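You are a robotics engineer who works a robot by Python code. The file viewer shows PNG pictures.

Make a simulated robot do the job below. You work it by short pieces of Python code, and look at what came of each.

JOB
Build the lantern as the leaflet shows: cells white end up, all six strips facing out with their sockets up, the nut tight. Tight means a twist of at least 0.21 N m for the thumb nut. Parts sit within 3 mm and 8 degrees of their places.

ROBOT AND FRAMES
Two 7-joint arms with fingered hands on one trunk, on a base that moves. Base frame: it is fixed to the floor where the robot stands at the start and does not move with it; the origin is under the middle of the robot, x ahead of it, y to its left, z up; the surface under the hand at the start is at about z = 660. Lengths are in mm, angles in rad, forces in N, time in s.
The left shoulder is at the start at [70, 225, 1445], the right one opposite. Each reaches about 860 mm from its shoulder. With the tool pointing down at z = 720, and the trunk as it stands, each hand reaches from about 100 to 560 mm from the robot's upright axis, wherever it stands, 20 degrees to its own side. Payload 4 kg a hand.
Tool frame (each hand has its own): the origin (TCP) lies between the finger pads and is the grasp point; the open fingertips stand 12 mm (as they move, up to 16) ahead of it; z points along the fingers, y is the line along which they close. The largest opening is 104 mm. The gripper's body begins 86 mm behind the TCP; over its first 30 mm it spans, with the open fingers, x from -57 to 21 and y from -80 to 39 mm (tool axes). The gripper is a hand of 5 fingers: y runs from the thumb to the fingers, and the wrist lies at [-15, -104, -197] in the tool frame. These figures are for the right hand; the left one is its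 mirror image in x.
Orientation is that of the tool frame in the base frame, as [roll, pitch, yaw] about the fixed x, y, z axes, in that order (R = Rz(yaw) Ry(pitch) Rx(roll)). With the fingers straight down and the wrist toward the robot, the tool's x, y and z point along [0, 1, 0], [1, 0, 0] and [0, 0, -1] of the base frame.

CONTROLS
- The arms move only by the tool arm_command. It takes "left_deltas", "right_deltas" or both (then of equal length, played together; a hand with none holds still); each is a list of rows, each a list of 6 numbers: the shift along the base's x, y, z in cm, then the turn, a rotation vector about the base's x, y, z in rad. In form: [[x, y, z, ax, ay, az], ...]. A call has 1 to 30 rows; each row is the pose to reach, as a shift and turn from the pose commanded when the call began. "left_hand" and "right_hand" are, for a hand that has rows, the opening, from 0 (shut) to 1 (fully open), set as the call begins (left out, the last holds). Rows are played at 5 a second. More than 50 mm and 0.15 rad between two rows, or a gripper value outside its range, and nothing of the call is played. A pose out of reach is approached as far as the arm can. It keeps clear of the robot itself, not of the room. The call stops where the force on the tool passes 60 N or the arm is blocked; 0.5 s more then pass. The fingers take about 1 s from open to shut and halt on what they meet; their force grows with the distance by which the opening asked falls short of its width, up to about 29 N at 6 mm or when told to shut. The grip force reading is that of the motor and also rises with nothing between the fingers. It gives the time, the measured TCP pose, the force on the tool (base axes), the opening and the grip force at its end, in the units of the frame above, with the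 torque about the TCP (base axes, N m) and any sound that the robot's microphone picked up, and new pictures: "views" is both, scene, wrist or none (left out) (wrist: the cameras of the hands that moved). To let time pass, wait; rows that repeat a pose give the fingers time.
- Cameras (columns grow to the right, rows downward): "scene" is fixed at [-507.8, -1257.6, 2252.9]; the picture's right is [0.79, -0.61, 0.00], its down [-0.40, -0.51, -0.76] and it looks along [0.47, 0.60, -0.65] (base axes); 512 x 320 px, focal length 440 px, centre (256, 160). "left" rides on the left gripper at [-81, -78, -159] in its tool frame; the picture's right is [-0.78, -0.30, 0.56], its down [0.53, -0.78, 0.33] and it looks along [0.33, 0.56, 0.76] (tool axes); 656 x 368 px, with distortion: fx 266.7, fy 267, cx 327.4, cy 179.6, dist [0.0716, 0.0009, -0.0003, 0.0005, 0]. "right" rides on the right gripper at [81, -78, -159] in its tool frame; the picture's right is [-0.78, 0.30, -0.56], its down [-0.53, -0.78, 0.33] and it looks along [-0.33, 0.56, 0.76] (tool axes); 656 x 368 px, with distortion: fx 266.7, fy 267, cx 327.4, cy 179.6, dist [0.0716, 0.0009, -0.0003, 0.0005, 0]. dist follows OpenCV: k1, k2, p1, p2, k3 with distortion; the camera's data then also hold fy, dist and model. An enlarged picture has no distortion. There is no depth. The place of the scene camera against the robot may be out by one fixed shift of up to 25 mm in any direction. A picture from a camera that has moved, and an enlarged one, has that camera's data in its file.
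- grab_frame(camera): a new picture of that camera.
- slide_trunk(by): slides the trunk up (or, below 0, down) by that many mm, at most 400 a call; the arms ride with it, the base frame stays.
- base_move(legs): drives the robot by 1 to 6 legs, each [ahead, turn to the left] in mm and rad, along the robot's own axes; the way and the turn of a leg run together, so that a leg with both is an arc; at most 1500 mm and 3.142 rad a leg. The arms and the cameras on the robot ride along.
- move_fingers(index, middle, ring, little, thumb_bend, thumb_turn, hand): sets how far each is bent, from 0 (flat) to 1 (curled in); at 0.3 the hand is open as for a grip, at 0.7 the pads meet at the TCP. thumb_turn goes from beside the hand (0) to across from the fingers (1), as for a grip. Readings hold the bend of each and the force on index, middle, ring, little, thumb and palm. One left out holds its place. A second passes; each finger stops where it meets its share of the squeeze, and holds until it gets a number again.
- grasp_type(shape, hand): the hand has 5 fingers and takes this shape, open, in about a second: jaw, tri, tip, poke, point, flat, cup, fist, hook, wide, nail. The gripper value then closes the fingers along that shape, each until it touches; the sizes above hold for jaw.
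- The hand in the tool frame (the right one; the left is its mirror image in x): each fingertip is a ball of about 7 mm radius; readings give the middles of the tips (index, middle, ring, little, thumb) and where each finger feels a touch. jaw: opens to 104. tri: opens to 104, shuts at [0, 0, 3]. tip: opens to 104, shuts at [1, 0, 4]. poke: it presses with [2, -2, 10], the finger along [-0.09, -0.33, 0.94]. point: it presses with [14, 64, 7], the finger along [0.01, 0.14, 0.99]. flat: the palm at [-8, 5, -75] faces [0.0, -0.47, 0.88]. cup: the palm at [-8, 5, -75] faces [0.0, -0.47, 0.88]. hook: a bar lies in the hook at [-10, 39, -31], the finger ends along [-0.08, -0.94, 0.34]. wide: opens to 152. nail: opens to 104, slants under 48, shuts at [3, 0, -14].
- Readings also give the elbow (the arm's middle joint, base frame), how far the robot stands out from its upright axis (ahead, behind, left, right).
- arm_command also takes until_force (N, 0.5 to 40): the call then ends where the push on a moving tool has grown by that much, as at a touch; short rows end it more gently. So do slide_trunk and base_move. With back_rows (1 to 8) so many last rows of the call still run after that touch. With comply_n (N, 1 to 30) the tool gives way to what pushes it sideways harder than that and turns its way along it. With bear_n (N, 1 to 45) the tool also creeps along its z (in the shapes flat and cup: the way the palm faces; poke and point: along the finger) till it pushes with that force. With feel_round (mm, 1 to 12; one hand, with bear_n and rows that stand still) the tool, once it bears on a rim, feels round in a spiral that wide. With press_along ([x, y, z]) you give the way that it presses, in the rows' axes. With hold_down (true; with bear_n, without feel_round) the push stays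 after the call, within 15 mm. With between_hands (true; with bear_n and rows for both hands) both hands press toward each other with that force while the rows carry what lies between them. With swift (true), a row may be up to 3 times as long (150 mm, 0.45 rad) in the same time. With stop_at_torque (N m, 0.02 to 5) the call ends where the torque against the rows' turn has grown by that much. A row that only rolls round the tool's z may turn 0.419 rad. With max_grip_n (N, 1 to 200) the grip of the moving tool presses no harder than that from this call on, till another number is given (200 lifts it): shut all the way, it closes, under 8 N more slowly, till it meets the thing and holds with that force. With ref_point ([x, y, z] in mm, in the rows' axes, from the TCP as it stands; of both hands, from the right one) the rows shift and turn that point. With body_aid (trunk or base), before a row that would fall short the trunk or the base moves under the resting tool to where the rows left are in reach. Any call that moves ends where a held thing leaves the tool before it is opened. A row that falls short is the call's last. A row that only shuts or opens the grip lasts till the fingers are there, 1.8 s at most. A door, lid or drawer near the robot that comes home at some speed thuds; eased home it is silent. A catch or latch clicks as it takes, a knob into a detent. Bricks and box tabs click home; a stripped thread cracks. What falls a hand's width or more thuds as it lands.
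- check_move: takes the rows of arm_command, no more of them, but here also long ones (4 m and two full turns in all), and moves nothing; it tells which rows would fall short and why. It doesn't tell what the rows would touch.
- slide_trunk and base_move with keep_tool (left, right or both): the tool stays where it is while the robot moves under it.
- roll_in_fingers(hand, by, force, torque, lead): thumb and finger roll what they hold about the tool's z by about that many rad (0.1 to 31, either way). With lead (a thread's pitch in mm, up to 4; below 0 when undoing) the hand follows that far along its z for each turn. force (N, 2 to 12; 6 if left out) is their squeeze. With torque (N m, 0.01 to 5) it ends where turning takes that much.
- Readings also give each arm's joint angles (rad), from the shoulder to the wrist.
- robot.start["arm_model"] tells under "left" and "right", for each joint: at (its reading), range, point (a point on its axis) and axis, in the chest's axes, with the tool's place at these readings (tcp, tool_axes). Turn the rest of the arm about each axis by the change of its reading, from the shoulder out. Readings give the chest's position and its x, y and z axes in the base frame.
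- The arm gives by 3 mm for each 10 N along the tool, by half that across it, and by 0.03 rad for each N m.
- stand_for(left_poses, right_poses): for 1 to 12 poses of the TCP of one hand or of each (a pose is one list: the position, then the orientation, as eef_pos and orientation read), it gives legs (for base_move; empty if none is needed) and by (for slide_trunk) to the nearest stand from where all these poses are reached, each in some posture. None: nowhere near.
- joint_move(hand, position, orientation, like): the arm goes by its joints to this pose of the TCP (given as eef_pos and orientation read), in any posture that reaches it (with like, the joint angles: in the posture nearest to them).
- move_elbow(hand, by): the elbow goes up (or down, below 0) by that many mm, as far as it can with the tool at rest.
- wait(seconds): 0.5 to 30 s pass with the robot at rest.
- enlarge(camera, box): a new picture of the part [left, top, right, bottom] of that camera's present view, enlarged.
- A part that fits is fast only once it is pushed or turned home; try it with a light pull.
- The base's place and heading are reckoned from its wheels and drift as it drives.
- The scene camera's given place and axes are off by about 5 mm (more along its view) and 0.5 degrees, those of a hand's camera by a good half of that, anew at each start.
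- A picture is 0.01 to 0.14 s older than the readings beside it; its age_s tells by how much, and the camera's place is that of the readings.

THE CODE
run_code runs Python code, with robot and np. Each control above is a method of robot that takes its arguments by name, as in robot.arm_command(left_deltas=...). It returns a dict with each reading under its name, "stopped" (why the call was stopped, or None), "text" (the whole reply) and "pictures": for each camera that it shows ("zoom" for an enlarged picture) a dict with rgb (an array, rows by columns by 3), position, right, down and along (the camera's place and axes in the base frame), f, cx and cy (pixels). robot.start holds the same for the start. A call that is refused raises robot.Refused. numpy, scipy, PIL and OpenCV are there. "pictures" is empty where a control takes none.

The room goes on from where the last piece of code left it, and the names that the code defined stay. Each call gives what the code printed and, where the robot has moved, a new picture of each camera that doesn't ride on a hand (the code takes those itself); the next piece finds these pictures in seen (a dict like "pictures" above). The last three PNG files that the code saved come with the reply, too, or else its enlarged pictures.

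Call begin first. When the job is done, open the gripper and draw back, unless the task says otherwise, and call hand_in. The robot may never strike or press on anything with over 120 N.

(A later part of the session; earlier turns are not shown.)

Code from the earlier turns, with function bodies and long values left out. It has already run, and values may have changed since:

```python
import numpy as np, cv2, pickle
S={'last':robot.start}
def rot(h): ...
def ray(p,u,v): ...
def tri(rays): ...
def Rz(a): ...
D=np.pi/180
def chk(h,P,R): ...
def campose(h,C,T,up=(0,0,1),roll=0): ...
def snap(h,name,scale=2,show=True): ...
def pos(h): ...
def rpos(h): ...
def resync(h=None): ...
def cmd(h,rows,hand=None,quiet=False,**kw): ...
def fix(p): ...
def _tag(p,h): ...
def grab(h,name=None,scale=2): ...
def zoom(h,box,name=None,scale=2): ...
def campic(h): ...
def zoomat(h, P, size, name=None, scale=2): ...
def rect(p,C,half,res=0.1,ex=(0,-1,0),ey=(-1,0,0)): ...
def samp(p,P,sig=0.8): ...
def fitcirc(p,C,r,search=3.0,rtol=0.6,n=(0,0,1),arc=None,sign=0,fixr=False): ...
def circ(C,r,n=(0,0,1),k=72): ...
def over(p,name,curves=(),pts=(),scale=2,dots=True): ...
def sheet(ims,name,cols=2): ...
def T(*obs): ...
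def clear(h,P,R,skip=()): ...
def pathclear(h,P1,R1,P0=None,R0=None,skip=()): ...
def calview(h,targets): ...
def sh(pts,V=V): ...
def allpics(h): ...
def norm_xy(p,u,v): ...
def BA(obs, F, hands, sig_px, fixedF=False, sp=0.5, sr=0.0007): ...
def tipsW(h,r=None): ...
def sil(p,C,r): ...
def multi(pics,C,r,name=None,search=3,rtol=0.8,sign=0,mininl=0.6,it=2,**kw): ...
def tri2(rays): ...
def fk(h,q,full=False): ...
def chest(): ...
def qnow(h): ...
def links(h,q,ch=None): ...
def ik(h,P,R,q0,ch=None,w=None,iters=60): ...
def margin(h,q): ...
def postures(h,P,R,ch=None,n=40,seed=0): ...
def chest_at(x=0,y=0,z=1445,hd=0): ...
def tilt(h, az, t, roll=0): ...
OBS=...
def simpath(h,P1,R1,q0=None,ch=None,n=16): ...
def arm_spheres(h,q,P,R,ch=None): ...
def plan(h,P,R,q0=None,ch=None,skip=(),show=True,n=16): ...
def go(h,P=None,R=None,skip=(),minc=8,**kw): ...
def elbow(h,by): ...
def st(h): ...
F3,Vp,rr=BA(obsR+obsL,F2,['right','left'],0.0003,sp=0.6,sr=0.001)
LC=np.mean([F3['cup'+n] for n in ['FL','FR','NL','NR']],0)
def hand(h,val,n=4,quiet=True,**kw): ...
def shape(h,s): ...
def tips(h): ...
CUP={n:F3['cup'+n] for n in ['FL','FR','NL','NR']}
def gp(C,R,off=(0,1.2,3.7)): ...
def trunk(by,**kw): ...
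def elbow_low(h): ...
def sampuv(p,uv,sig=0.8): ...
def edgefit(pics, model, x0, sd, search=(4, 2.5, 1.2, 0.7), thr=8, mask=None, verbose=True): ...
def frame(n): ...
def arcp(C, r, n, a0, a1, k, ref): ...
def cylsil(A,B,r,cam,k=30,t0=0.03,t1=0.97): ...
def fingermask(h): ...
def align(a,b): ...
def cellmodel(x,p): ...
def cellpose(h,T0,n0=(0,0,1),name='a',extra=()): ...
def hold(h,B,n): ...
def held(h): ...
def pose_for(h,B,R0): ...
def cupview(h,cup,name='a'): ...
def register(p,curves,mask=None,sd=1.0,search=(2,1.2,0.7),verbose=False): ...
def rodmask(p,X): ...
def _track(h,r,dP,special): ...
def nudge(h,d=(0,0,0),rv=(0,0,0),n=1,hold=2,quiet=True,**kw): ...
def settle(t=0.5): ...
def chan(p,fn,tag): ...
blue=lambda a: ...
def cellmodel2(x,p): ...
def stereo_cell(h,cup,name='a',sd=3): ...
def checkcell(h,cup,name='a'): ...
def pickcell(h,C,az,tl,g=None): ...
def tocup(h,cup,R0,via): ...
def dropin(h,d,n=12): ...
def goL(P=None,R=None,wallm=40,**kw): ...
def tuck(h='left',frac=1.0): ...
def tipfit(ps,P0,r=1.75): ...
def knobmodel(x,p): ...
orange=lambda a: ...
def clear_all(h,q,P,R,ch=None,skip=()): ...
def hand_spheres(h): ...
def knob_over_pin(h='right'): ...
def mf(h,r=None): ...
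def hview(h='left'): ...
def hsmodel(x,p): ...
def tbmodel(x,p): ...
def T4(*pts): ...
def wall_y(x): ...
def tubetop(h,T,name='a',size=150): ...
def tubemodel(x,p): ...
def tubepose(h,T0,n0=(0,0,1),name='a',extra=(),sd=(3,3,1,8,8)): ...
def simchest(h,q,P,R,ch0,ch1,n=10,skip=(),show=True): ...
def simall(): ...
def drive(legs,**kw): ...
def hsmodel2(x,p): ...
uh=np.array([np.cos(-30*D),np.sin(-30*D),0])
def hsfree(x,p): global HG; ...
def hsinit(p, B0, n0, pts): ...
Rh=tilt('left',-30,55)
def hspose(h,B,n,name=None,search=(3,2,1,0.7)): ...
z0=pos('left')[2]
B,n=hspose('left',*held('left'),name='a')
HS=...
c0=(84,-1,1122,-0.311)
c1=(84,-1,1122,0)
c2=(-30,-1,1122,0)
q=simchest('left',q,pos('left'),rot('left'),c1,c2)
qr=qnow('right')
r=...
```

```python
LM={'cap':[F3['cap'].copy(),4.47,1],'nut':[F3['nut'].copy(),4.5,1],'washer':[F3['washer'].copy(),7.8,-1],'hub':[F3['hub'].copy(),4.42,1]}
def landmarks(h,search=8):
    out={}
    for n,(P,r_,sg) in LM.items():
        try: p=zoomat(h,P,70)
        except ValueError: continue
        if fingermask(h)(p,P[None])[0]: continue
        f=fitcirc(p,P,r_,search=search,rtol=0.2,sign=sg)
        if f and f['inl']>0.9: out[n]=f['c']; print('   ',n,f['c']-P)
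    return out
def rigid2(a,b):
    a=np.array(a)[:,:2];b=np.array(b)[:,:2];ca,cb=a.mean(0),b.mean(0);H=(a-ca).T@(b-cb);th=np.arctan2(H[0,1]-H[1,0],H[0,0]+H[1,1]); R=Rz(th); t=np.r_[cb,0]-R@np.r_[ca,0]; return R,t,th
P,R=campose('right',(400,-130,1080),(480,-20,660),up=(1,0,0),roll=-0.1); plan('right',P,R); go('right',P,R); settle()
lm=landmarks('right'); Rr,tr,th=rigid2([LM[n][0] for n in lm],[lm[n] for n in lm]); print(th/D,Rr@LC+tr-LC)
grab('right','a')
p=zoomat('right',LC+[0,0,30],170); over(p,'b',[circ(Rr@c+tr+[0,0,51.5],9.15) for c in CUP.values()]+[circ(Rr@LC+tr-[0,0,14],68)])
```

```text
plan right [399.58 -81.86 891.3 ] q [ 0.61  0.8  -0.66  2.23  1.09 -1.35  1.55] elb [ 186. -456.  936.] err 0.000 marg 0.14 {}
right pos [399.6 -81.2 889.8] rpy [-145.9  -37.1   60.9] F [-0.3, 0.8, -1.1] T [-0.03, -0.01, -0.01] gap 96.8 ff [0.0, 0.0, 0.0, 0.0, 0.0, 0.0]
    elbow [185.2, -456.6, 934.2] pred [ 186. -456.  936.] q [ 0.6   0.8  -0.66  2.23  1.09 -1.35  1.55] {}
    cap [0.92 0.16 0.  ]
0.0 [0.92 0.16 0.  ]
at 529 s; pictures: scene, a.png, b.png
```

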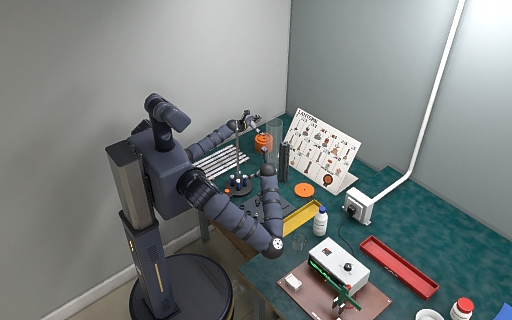

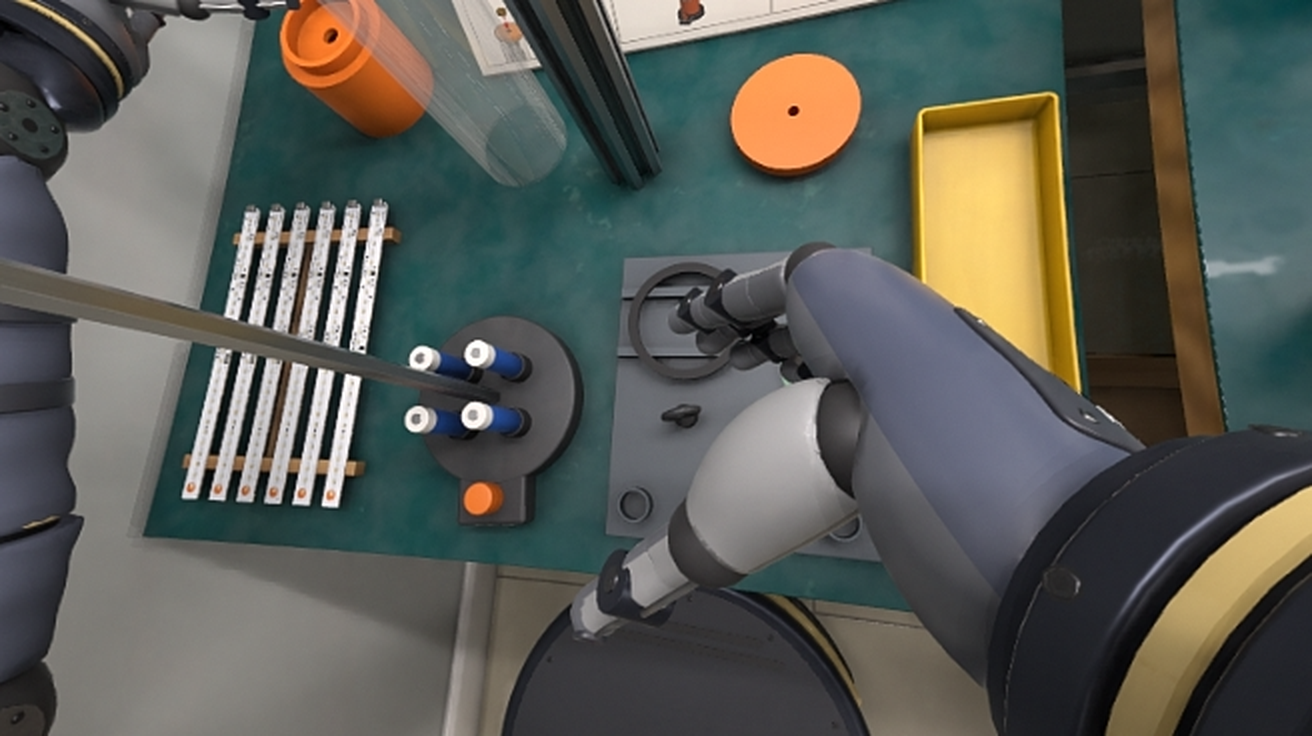

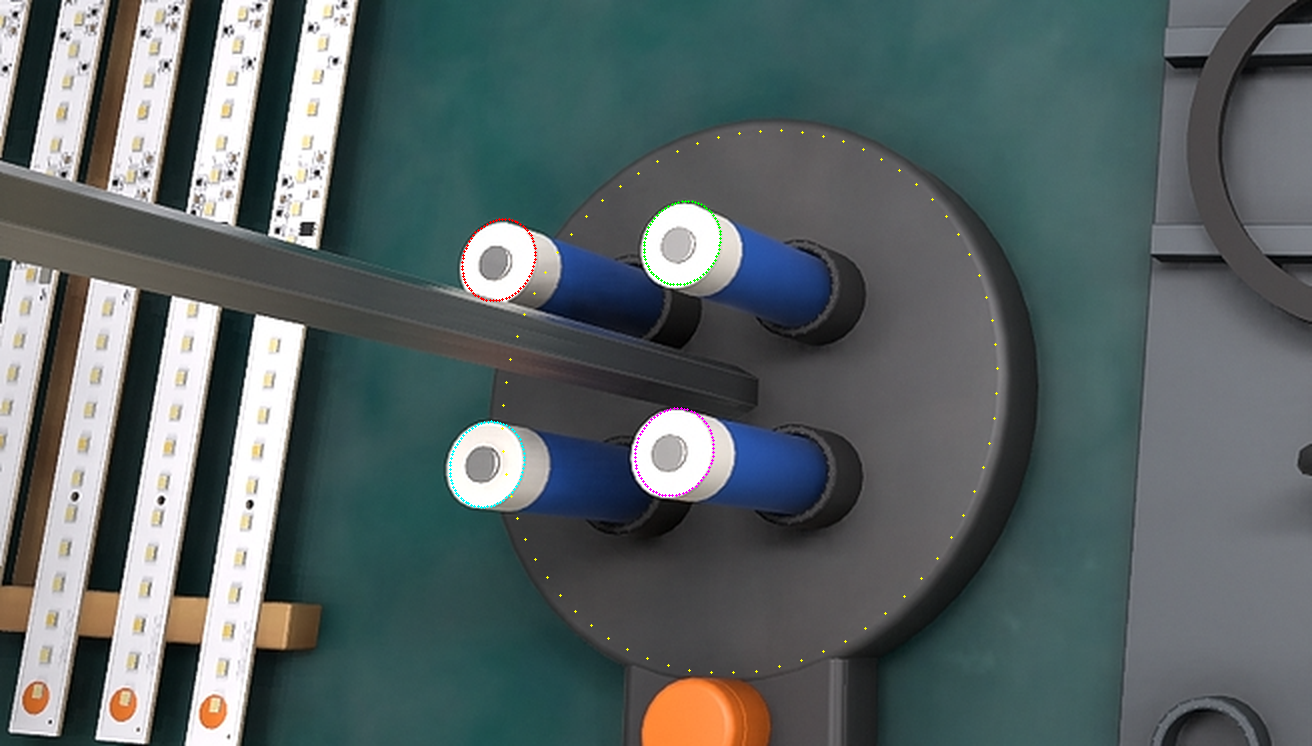

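```python
LC=LC+np.array([0.9,0.15,0]); OBS['rod']=(LC[0],LC[1],8,660,1085); OBS['base']=(LC[0],LC[1],70,660,683); OBS['cells']=(LC[0],LC[1],42,660,750)
trunk(220)
RT=[]
for C,T_,ro in [((380,-90,1240),(470,60,1050),0.0),((270,20,1260),(460,50,1050),0.0),((520,-110,1220),(480,100,1050),0.0)]:
    P,R=campose('right',C,T_,roll=ro); plan('right',P,R)
```

```text
left pos [ 732.4  295.  1030.7] rpy [178.9  56.3 148.7] F [-0.4, -0.3, -0.5] T [-0.01, 0.06, 0.0] gap 133.8 ff [0.1, 0.0, 0.0, 0.0, 0.1, 0.0]
right pos [ 401.2  -81.7 1109.1] rpy [-146.   -37.2   60.8] F [-0.2, 0.4, 1.0] T [0.01, -0.02, -0.03] gap 96.8 ff [0.0, 0.1, 0.0, 0.1, 0.1, 0.0]
   chest [-28.8, 0.4, 1343.5] [-838.0, 102.0]
plan right [ 431.22   -0.1  1075.01] q [ 0.67  0.6  -0.82  1.86  1.38 -0.99  0.26] elb [ 224. -400. 1132.] err 0.000 marg 0.28 {'rod': 61}
plan right [ 371.4    38.37 1094.75] q [ 0.56  0.44 -1.14  2.4   0.01 -1.49  1.68] elb [ 207. -351. 1088.] err 0.000 marg 0.10 {'rod': 60}
plan right [ 493.83   14.96 1072.94] q [ 1.02  0.12 -0.78  0.81  1.83 -1.65 -0.79] elb [ 327. -254. 1182.] err 0.000 marg 0.28 {'rod': 58}
at 535 s; pictures: scene
```

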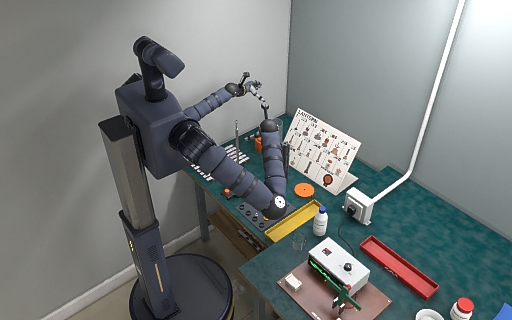

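```python
ROD0=np.r_[LC[:2],1058]
for C,T_,ro in [((380,-90,1240),(470,60,1050),0.0),((280,10,1260),(460,40,1050),0.0)]:
    P,R=campose('right',C,T_,roll=ro); go('right',P,R,quiet=True); settle(); RT.append(zoomat('right',ROD0,75))
sheet([over(p,None,[np.array([np.r_[LC[:2],1000],np.r_[LC[:2],1100]])],pts=[np.r_[LC[:2],z_] for z_ in (1040,1060,1080)],scale=1.5) for p in RT],'s')
```

```text
at 543 s; pictures: scene, s.png
```

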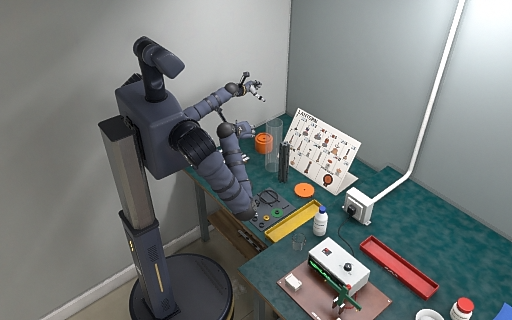

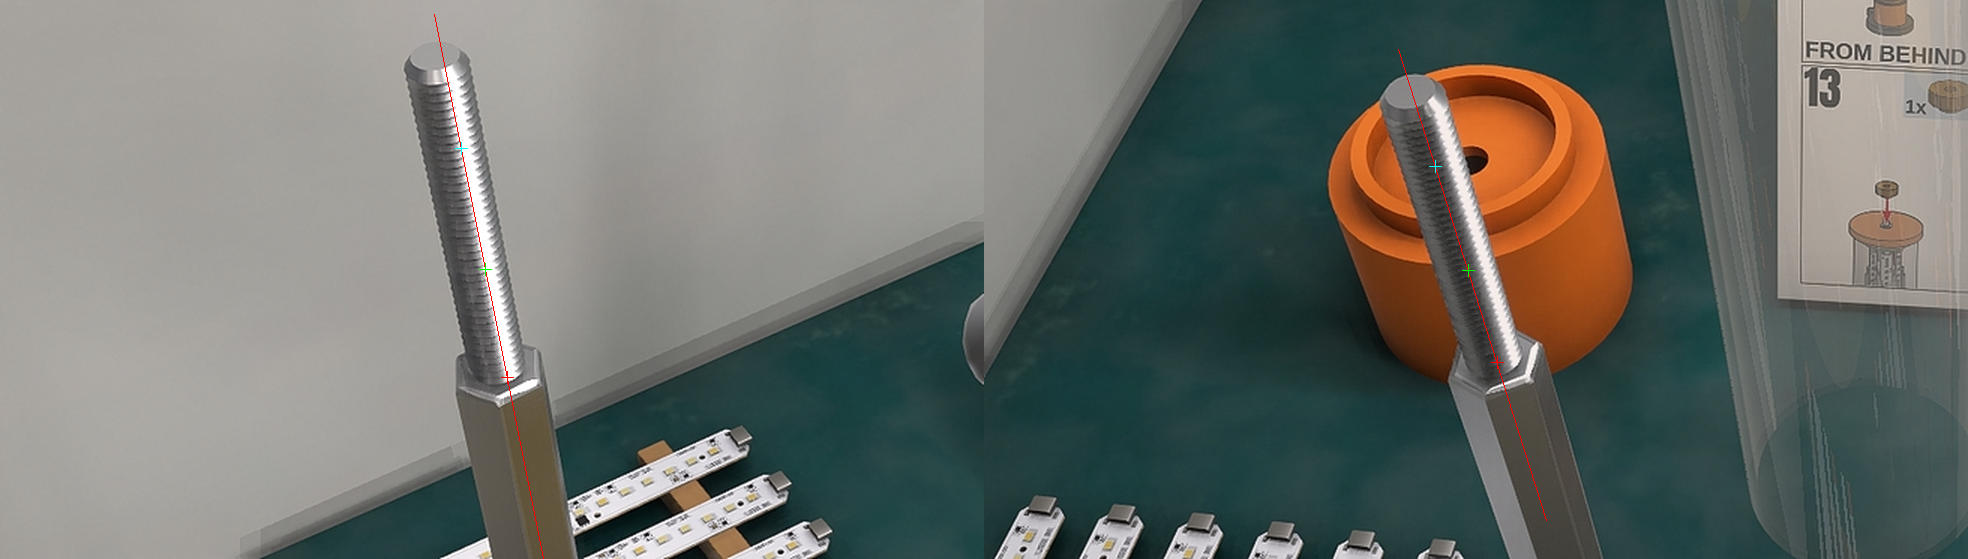

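```python
Tp,e=tri([ray(RT[0],436/1.5,56/1.5),ray(RT[1],(1411-984)/1.5,91/1.5)]); print(Tp,e)
def rodmodel(x,p):
    c=np.r_[x[:2],0]; k=np.array([0,0,1.]); cam=p['position']; zt,zs,af,a0=x[2:6]
    out=[arcp(c+k*zt,x[6],k,0,355,40,cam)]+cylsil(c+k*(zs+3),c+k*(zt-2),3.9,cam,k=25)
    v=[c+af/np.sqrt(3)*np.array([np.cos((a0+30+60*i)*D),np.sin((a0+30+60*i)*D),0]) for i in range(6)]
    e=cam-c; e[2]=0; e/=np.linalg.norm(e); f=np.cross(k,e)
    lat=[(q-c)@f for q in v]; sel={int(np.argmax(lat)),int(np.argmin(lat))}|{i for i in range(6) if (v[i]-c)@e>2.5}
    if 'sel' not in p: p['sel']=sorted(sel)
    for i in p['sel']: out.append(v[i]+k*np.linspace(zs-30,zs-1.5,20)[:,None])
    return out
for p in RT:
    p.pop('sel',None)
    x=edgefit([p],rodmodel,[*Tp,1041,12,37.6,2.9],[1,1,0.3,0.01,0.3,2,0.3],search=(1.2,0.7,0.5)); p['x']=x
sheet([over(p,None,rodmodel(p['x'],p),pts=[np.r_[p['x'][:2],1041]],scale=1.5) for p in RT],'s')
```

```text
[ 429.54  110.52 1094.55] [0.1605958882100804, 0.1605958882101848]
   edgefit [ 429.47  110.83 1094.69 1041.     12.35   40.75    2.96] inl [39, 25, 25, 20, 20, 20, 20]
   edgefit [ 429.45  110.68 1094.46 1041.     12.03   37.81    2.97] inl [37, 20, 25, 20, 20, 19, 20]
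at 543 s; pictures: s.png
```

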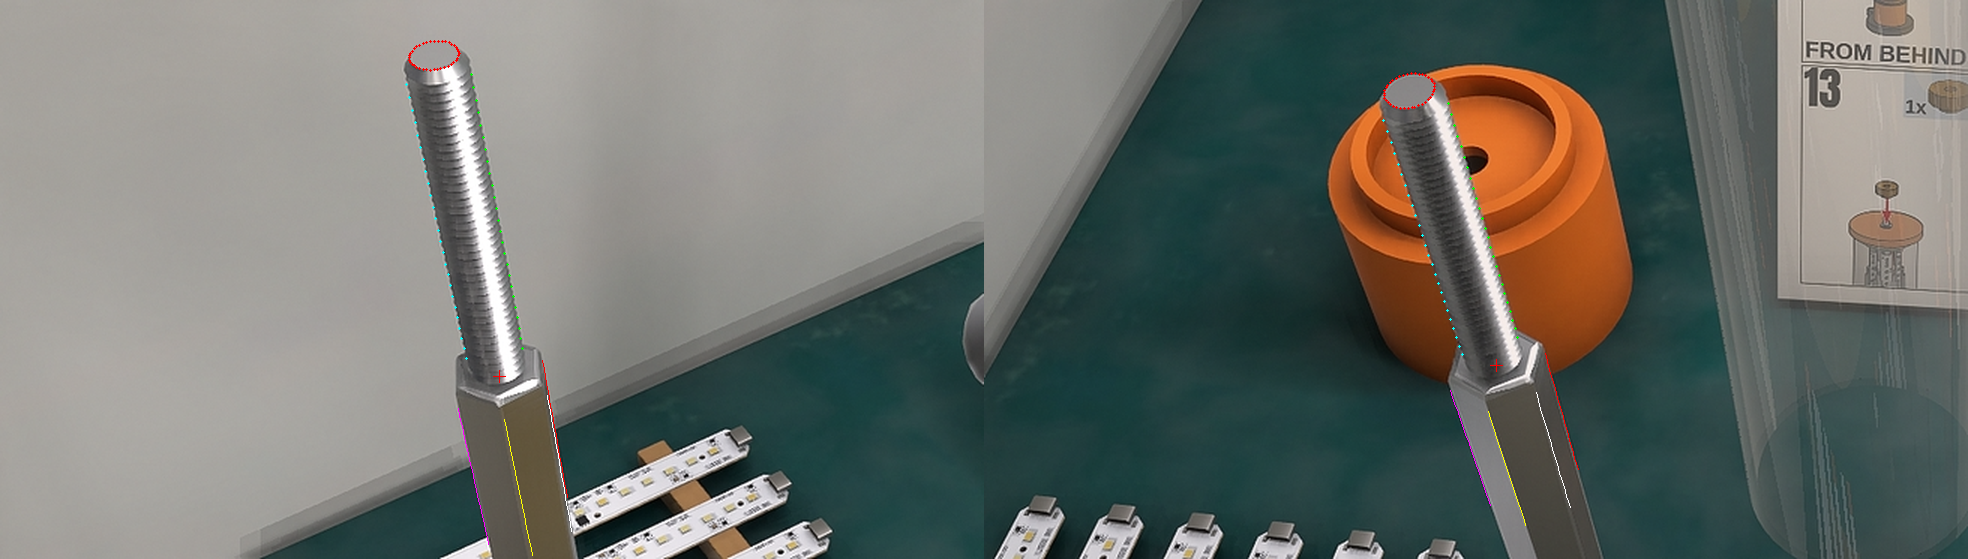

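```python
ROD=np.array([429.6,110.8,1094.5]); OBS['rod']=(ROD[0],ROD[1],8,660,1096)
go('right',(400,-130,1170),tilt('right',80,50)); st('right'); st('left')
Rh=tilt('left',-30,55); Rq=tilt('left',-70,55)
chs=lambda z:chest_at(-30,0,z,-0.003)
q,_,_=plan('left',HS+[0,0,41+200],Rh,qnow('left'),chs(1343))
q,_,_=plan('left',HS+[0,0,41],Rh,q,chs(1143),skip=('housing',))
q,_,_=plan('left',HS+[-30,0,160],Rh,q,chs(1143),skip=('housing',))
for P,R in [((620,290,1160),tilt('left',-45,55)),((430,113,1160),Rq),((430,113,950),Rq)]: q,_,_=plan('left',P,R,q,chs(1430),skip=('housing','rod'))
q,_,_=plan('left',(430,113,723),Rq,q,chs(1290),skip=('housing','rod','cells'))
```

```text
Traceback (most recent call last):
  File "code109", line 3, in <module>
    go('right',(400,-130,1170),tilt('right',80,50)); st('right'); st('left')
    ~~^^^^^^^^^^^^^^^^^^^^^^^^^^^^^^^^^^^^^^^^^^^^^
RuntimeError: NOT IN REACH: right hand would fall short: row 4 (row 4: joint 4 at its end (1 is at the shoulder); short by 10.0 mm and 0.017 rad; another posture of the arm reaches the last pose; with body_aid the robot looks for a place from which the rows are in reach)
right fingertips at the last pose, as now bent (base frame): [[458.0, -134.0, 1173.0], [457.0, -144.0, 1159.0], [456.0, -158.0, 1149.0], [447.0, -180.0, 1149.0], [342.0, -119.0, 1169.0]]
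at 545 s; pictures: scene
```

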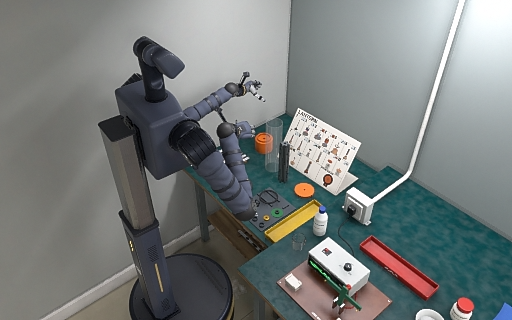

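```python
go('right',(400,-20,1110),quiet=True)
go('right',(460,-140,1170),tilt('right',75,45)); st('right'); st('left')
Rh=tilt('left',-30,55); Rq=tilt('left',-70,55)
chs=lambda z:chest_at(-30,0,z,-0.003)
q,_,_=plan('left',HS+[0,0,41+200],Rh,qnow('left'),chs(1343))
q,_,_=plan('left',HS+[0,0,41],Rh,q,chs(1143),skip=('housing',))
q,_,_=plan('left',HS+[-30,0,160],Rh,q,chs(1143),skip=('housing',))
for P,R in [((620,290,1160),tilt('left',-45,55)),((430,113,1160),Rq),((430,113,950),Rq)]: q,_,_=plan('left',P,R,q,chs(1430),skip=('housing','rod'))
q,_,_=plan('left',(430,113,723),Rq,q,chs(1290),skip=('housing','rod','cells'))
```

```text
right pos [ 459.5 -140.5 1169.3] rpy [179.7 -45.3  75.3] F [-0.3, 0.2, -0.8] T [-0.04, 0.02, -0.02] gap 96.8 ff [0.0, 0.0, 0.1, 0.1, 0.1, 0.0]
    elbow [141.6, -441.2, 1117.8] pred [ 149. -439. 1116.] q [ 0.36  0.73 -0.29  2.34  0.74 -1.29  1.35] {}
    right q [ 0.36  0.73 -0.29  2.34  0.74 -1.29  1.35] elbow [141.6, -441.2, 1117.8] out [805.0, 270.0, 402.0, 519.0] chest [-29.0, 0.3, 1342.8]
    left q [ 0.53  0.2  -0.05  1.28 -0.09 -0.72  1.49] elbow [225.1, 286.1, 1072.5] out [805.0, 270.0, 402.0, 519.0] chest [-29.0, 0.3, 1342.8]
plan left [735.14 294.97 902.  ] q [ 0.57  0.11  0.01  0.81 -0.3  -0.32  1.6 ] elb [ 236.  262. 1079.] err 0.000 marg 0.52 {'tube': 48}
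plan left [735.14 294.97 702.  ] q [ 0.57  0.11  0.01  0.81 -0.3  -0.32  1.6 ] elb [236. 262. 879.] err 0.000 marg 0.52 {'tube': 48, 'table': 12}
plan left [705.14 294.97 821.  ] q [ 0.45  0.2  -0.05  1.38 -0.09 -0.77  1.5 ] elb [201. 289. 861.] err 0.000 marg 0.52 {'tube': 47, 'table': 12}
plan left [ 620  290 1160] q [ 0.27  0.46 -0.05  1.77  0.38 -0.9   1.3 ] elb [ 138.  371. 1150.] err 0.000 marg 0.60 {'wall': 28}
plan left [ 430  113 1160] q [-0.12  0.49 -0.21  2.34  0.43 -0.95  1.24] elb [  25.  376. 1136.] err 0.000 marg 0.18 {'wall': 18}
plan left [430 113 950] q [-0.2   0.45 -0.4   1.73  0.44 -0.28  1.04] elb [  -0.  360. 1131.] err 0.000 marg 0.18 {'wall': 21}
plan left [430 113 723] q [-0.07  0.43 -0.58  1.37  0.5   0.01  1.03] elb [ 35. 353. 986.] err 0.000 marg 0.78 {'base': 15, 'table': 33, 'wall': 36}
at 549 s; pictures: scene
```

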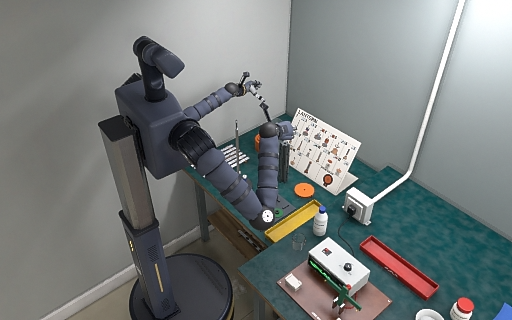

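```python
trunk(-200)
go('left',HS+[0,0,125],Rh,quiet=True); settle()
p=zoomat('left',HS+[0,0,65],170)
x=edgefit([p],hsmodel2,[*HS,0,0],[4,4,0.7,0.01,0.01],search=(7,4,2,1,0.7),mask=fingermask('left')); im=over(p,None,hsmodel2(x,p),scale=1.5); HS[:2]=x[:2]
go('left',HS+2*uh+[0,0,66],Rh,skip=('housing',),step=12,until_force=3,quiet=True); settle()
p=zoomat('left',HS+[0,0,65],150)
x=edgefit([p],hsmodel2,[*HS,0,0],[3,3,0.7,0.01,0.01],search=(5,3,2,1,0.7),mask=fingermask('left')); HS[:2]=x[:2]
sheet([im,over(p,None,hsmodel2(x,p),scale=1.5)],'s')
```

```text
left pos [731.7 294.8 833.6] rpy [178.9  56.3 148.7] F [0.1, -0.4, 0.0] T [0.04, 0.03, 0.0] gap 133.8 ff [0.0, 0.1, 0.1, 0.0, 0.0, 0.0]
right pos [ 458.9 -141.1  968.6] rpy [179.6 -45.3  75.3] F [-0.1, -0.5, 0.3] T [0.02, -0.02, -0.01] gap 96.8 ff [0.0, 0.0, 0.0, 0.1, 0.0, 0.1]
   chest [-29.5, 0.0, 1143.5] [-638.0, 302.0]
   edgefit [738.2  290.25 660.1   -0.     0.  ] inl [10, 24, 34, 0, 5, 0, 0, 0]
   edgefit [737.98 291.24 659.28   0.     0.  ] inl [36, 47, 55, 29, 0, 7, 11, 0]
at 561 s; pictures: scene, s.png
```

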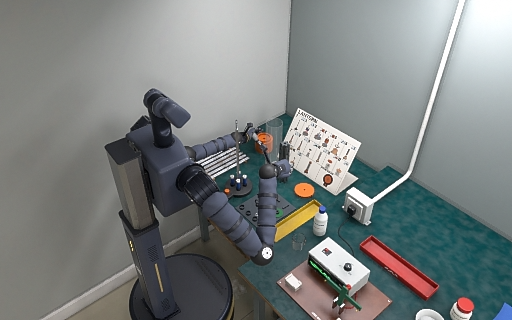

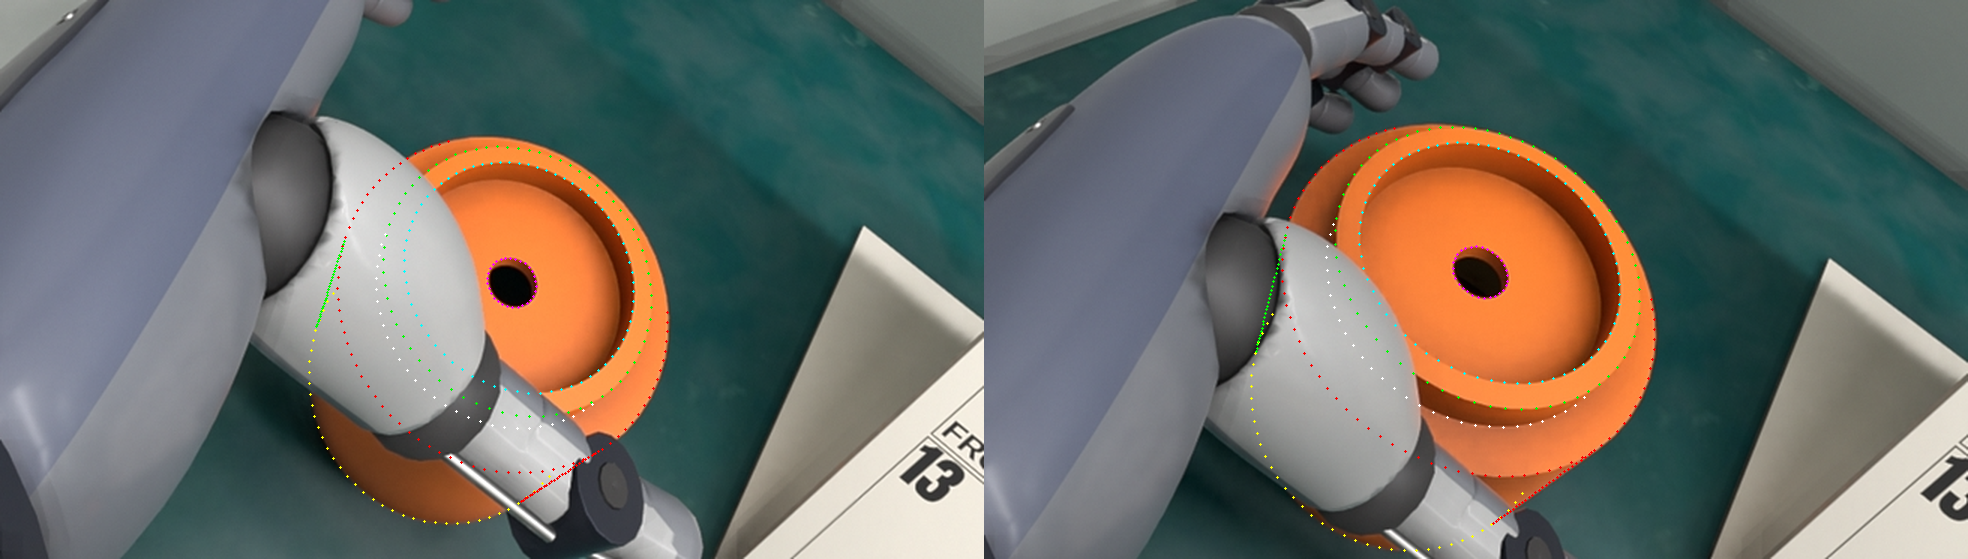

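```python
HS=np.array([737.4,291.3,660.5])
r=go('left',HS+2*uh+[0,0,41.5],Rh,skip=('housing','table'),step=6,until_force=2.5)
if not r['stopped']:
    hand('left',0,n=10,max_grip_n=16); tips('left'); print(mf('left'),S['last'].get('left_touch'))
    r=nudge('left',(0,0,12),n=4,hold=5); print('force',mf('left'),r['left_wrist_torque'],S['last'].get('left_touch')); tips('left')
    B,n=hspose('left',HS+[0,0,12]+3*uh,np.array([0,0,1.]),'a',search=(7,4,2,1,0.7))
```

```text
left pos [738.7 291.2 702.1] rpy [-179.9   55.1  149.9] F [0.6, 0.6, 0.5] T [-0.01, -0.01, -0.04] gap 133.8 ff [0.0, 0.0, 0.1, 0.1, 0.1, 0.0]
    elbow [238.1, 264.6, 879.3] pred [239. 265. 879.] q [ 0.58  0.13 -0.03  0.81 -0.32 -0.33  1.67] {}
   gap 96.8 tips [[-5.2, 58.8, 2.9], [11.5, 52.6, 4.2], [28.3, 51.5, 0.2], [43.1, 51.4, -16.0], [0.1, -56.6, 2.9]] F [12.7, 5.9, 1.9, 0.0, 18.5, 0.0] bend [0.32, 0.35, 0.36, 0.37, 0.34, 0.97]
[-0.11  0.38  0.26] [[-8.6, 46.0, -26.1], [10.0, 47.9, 4.1], [26.5, 47.0, 1.0], None, [-1.6, -48.9, -4.5]]
force [ 0.08 -0.26 -1.27] [-0.02, -0.01, 0.03] [[-8.6, 46.1, -25.3], [10.4, 47.5, 4.3], [27.5, 46.0, 1.5], None, [-0.6, -49.7, -5.1]]
   gap 96.0 tips [[-5.5, 59.0, 1.6], [11.2, 52.2, 4.1], [28.3, 51.0, 0.1], [43.1, 51.4, -16.0], [-0.1, -57.4, 1.9]] F [12.3, 5.5, 2.1, 0.0, 19.5, 0.0] bend [0.3, 0.35, 0.36, 0.37, 0.34, 0.98]
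   edgefit [739.   289.12 671.3    2.25  -0.69] inl [46, 66, 70, 30, 0, 21, 16, 8]
   in tool [34.59 -1.2  25.08] [-84.14   0.66 -54.03]
at 569 s; pictures: scene, a.png
```

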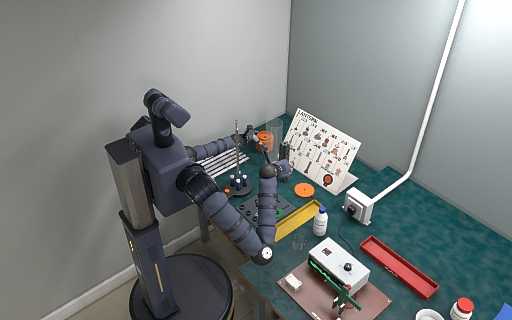

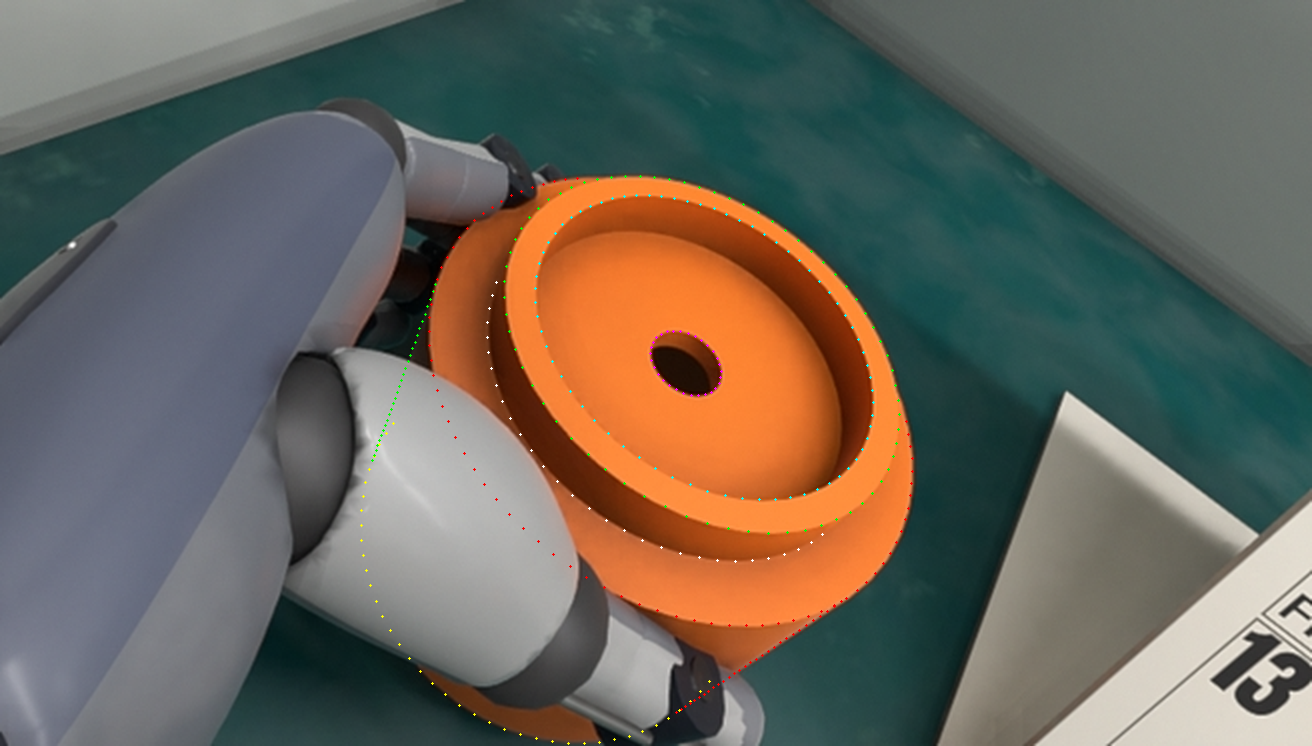

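```python
OBS.pop('housing',None)
go('left',*pose_for('left',(715,292,790),Rh),step=20,skip=('table',),quiet=True)
trunk(290); tips('left')
goL(*pose_for('left',(620,270,1112),tilt('left',-45,55)),step=25)
B,n=hspose('left',*held('left'))
goL(*pose_for('left',(500,170,1112),tilt('left',-62,55)),step=25)
goL(*pose_for('left',np.r_[ROD[:2],1110],Rq),step=20,skip=('rod',)); settle()
B,n=hspose('left',*held('left'),name='a'); tips('left'); grab('right','b')
```

```text
left pos [ 714.3  293.9 1120.9] rpy [179.2  56.8 149.3] F [0.1, 0.5, -1.3] T [-0.01, -0.02, -0.01] gap 102.6 ff [10.7, 5.5, 1.7, 0.0, 17.7, 0.0]
right pos [ 459.9 -139.7 1257.9] rpy [179.7 -45.3  75.3] F [1.1, -0.2, 0.0] T [0.0, -0.07, -0.01] gap 96.8 ff [0.1, 0.0, 0.0, 0.0, 0.1, 0.0]
   chest [-28.5, 0.8, 1431.1] [-928.0, 12.0]
   gap 102.6 tips [[-5.1, 58.8, 1.9], [11.2, 51.5, 4.4], [28.5, 51.1, 1.9], [43.1, 51.4, -16.0], [-0.3, -57.6, 2.6]] F [10.7, 5.5, 1.7, 0.0, 17.7, 0.0] bend [0.3, 0.35, 0.37, 0.37, 0.33, 0.97]
    tuck [ 152.  351. 1146.] -> [ 155.1  302.3 1131.2] tcp off [-1.  -1.1 -0.7]
left pos [ 620.   272.  1155.6] rpy [179.2  57.2 134.4] F [0.0, -0.2, -1.7] T [0.03, 0.01, -0.01] gap 98.3 ff [9.5, 6.6, 1.8, 0.0, 17.9, 0.1]
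    elbow [135.8, 321.8, 1129.8] pred [ 133.  322. 1132.] q [ 0.23  0.3   0.05  1.79  0.34 -0.9   1.17] {}
   edgefit [ 621.01  270.14 1110.98    1.05   -0.83] inl [49, 68, 70, 30, 0, 30, 15, 11]
   in tool [35.43 -0.58 26.1 ] [-85.32   1.06 -52.15]
left pos [ 545.6  211.8 1154.7] rpy [179.9  58.  124.7] F [0.2, 0.0, -0.9] T [-0.04, 0.01, -0.03] gap 81.1 ff [0.1, 0.1, 0.0, 0.0, 0.0, 0.0]
   STOPPED: stopped in row 6 (left hand): the held thing left the tool; the commanded pose is now the measured one
    heard thud
    elbow [76.5, 330.1, 1122.0] pred [  42.  340. 1122.] q [ 0.04  0.33  0.02  2.02  0.47 -0.92  1.11] {}
Traceback (most recent call last):
  File "code113", line 7, in <module>
    goL(*pose_for('left',(500,170,1112),tilt('left',-62,55)),step=25)
    ~~~^^^^^^^^^^^^^^^^^^^^^^^^^^^^^^^^^^^^^^^^^^^^^^^^^^^^^^^^^^^^^^
RuntimeError: stopped: stopped in row 6 (left hand): the held thing left the tool; the commanded pose is now the measured one
at 584 s; pictures: scene, 846_zoom.png
```

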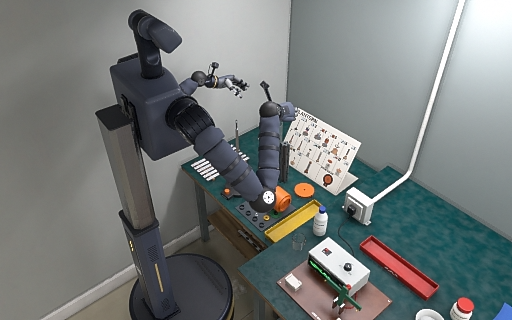

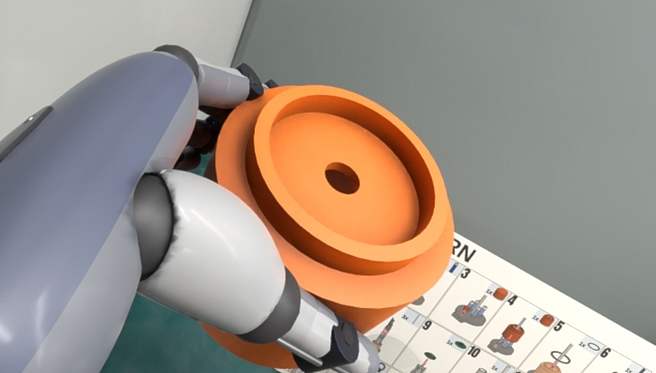

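```python
settle(2)
zoom('scene',[215,150,335,240],'z',3)
print(S['last']['left_fingertips'])
P,R=campose('right',(400,-150,1230),(480,-40,660),up=(1,0,0),roll=-0.1); plan('right',P,R); go('right',P,R); settle()
grab('right','a')
```

```text
[[-5.2, 47.2, 5.2], [10.7, 3.2, 3.6], [27.6, 10.2, 0.2], [43.1, 37.1, -11.9], [-0.9, -2.8, 2.9]]
plan right [ 390.77 -114.36 1038.77] q [ 0.17  0.67 -0.52  2.01  0.86 -1.21  1.17] elb [ 100. -423. 1175.] err 0.000 marg 0.17 {}
right pos [ 390.8 -115.7 1037.3] rpy [-145.5  -32.8   61.2] F [0.5, 0.2, -0.2] T [0.02, 0.04, 0.01] gap 96.8 ff [0.0, 0.0, 0.0, 0.1, 0.0, 0.2]
    elbow [96.1, -422.3, 1174.9] pred [ 100. -424. 1175.] q [ 0.17  0.67 -0.52  2.    0.86 -1.21  1.16] {}
at 591 s; pictures: scene, z.png, a.png
```

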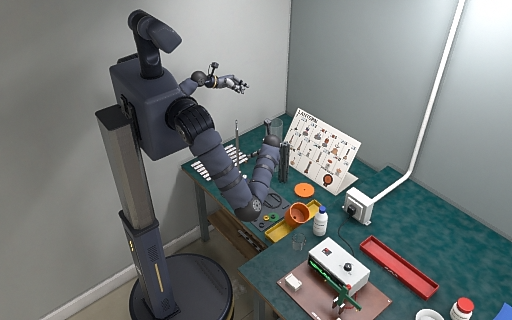

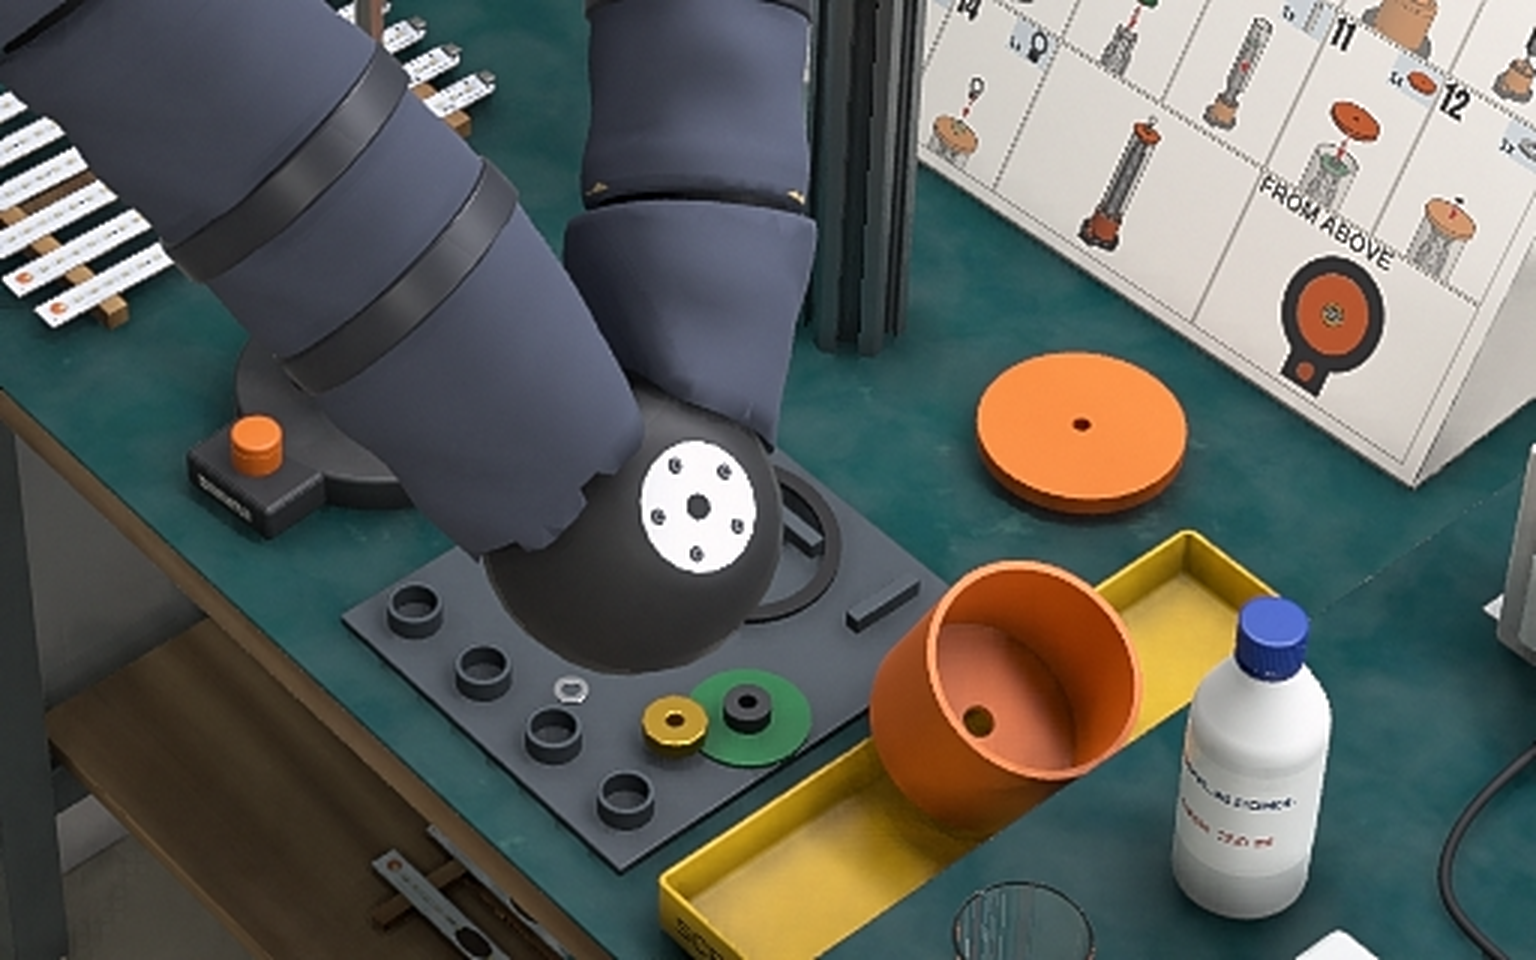

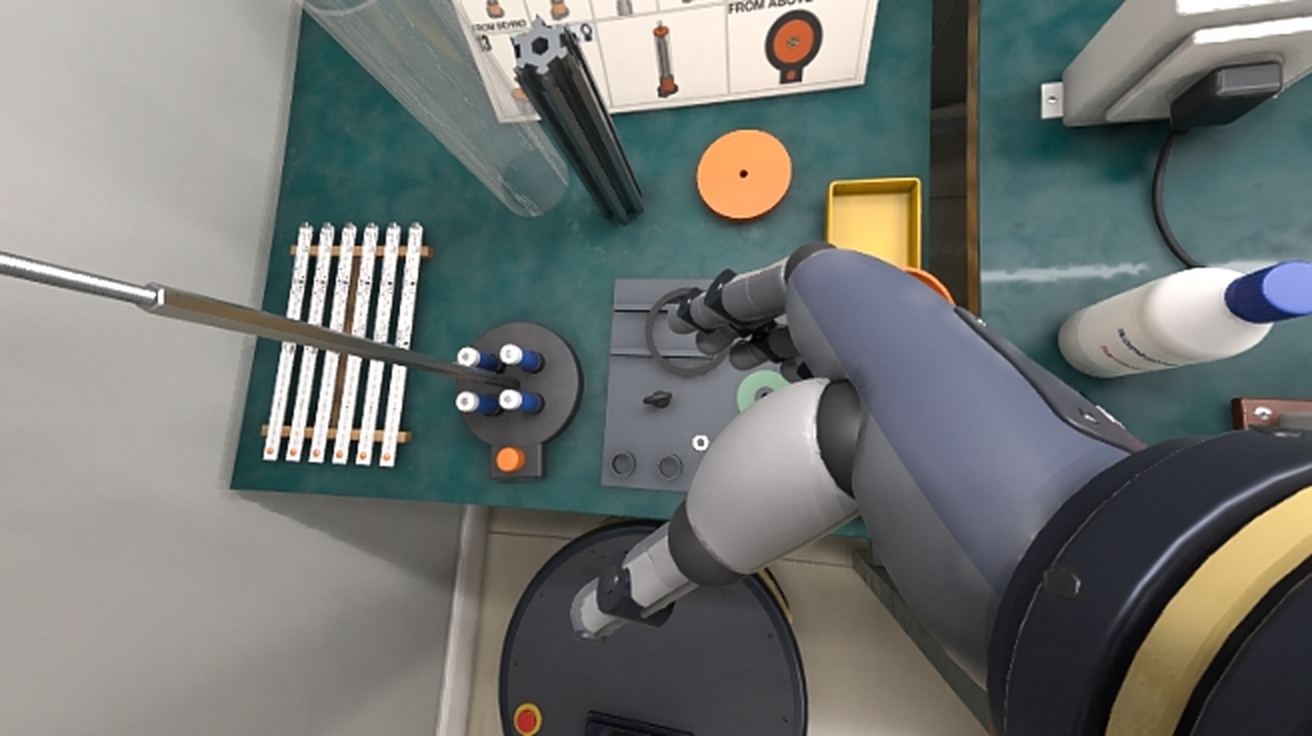

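```python
hand('left',0.9); shape('left','jaw')
HV=[]
for C,T_,ro in [((400,-200,1080),(490,-290,660),-0.2),((330,-160,1020),(500,-300,680),-0.3),((480,-180,1060),(520,-310,660),-0.4)]:
    P,R=campose('right',C,T_,up=(1,0,0),roll=ro); plan('right',P,R); go('right',P,R,quiet=True); settle()
    HV.append(dict(full=grab('right'),hs=zoomat('right',(490,-245,715),180),mat=zoomat('right',(470,-90,670),240)))
sheet([over(v[k],None,scale=1) for k in ('full','hs','mat') for v in HV],'s',3)
```

```text
plan right [ 404.61 -245.47  890.69] q [ 0.15  0.72 -0.63  1.65  0.59 -1.01  0.89] elb [  92. -435. 1182.] err 0.000 marg 0.51 {'bottle': 66}
plan right [ 378.8 -239.4  849. ] q [ 0.01  0.66 -0.7   1.68  0.12 -0.89  0.96] elb [  56. -418. 1165.] err 0.000 marg 0.83 {'bottle': 65}
plan right [ 464.53 -251.06  879.34] q [ 0.45  0.54 -0.73  1.28  0.66 -1.2   0.59] elb [ 178. -385. 1179.] err 0.000 marg 0.80 {'bottle': 57}
at 604 s; pictures: scene, s.png
```

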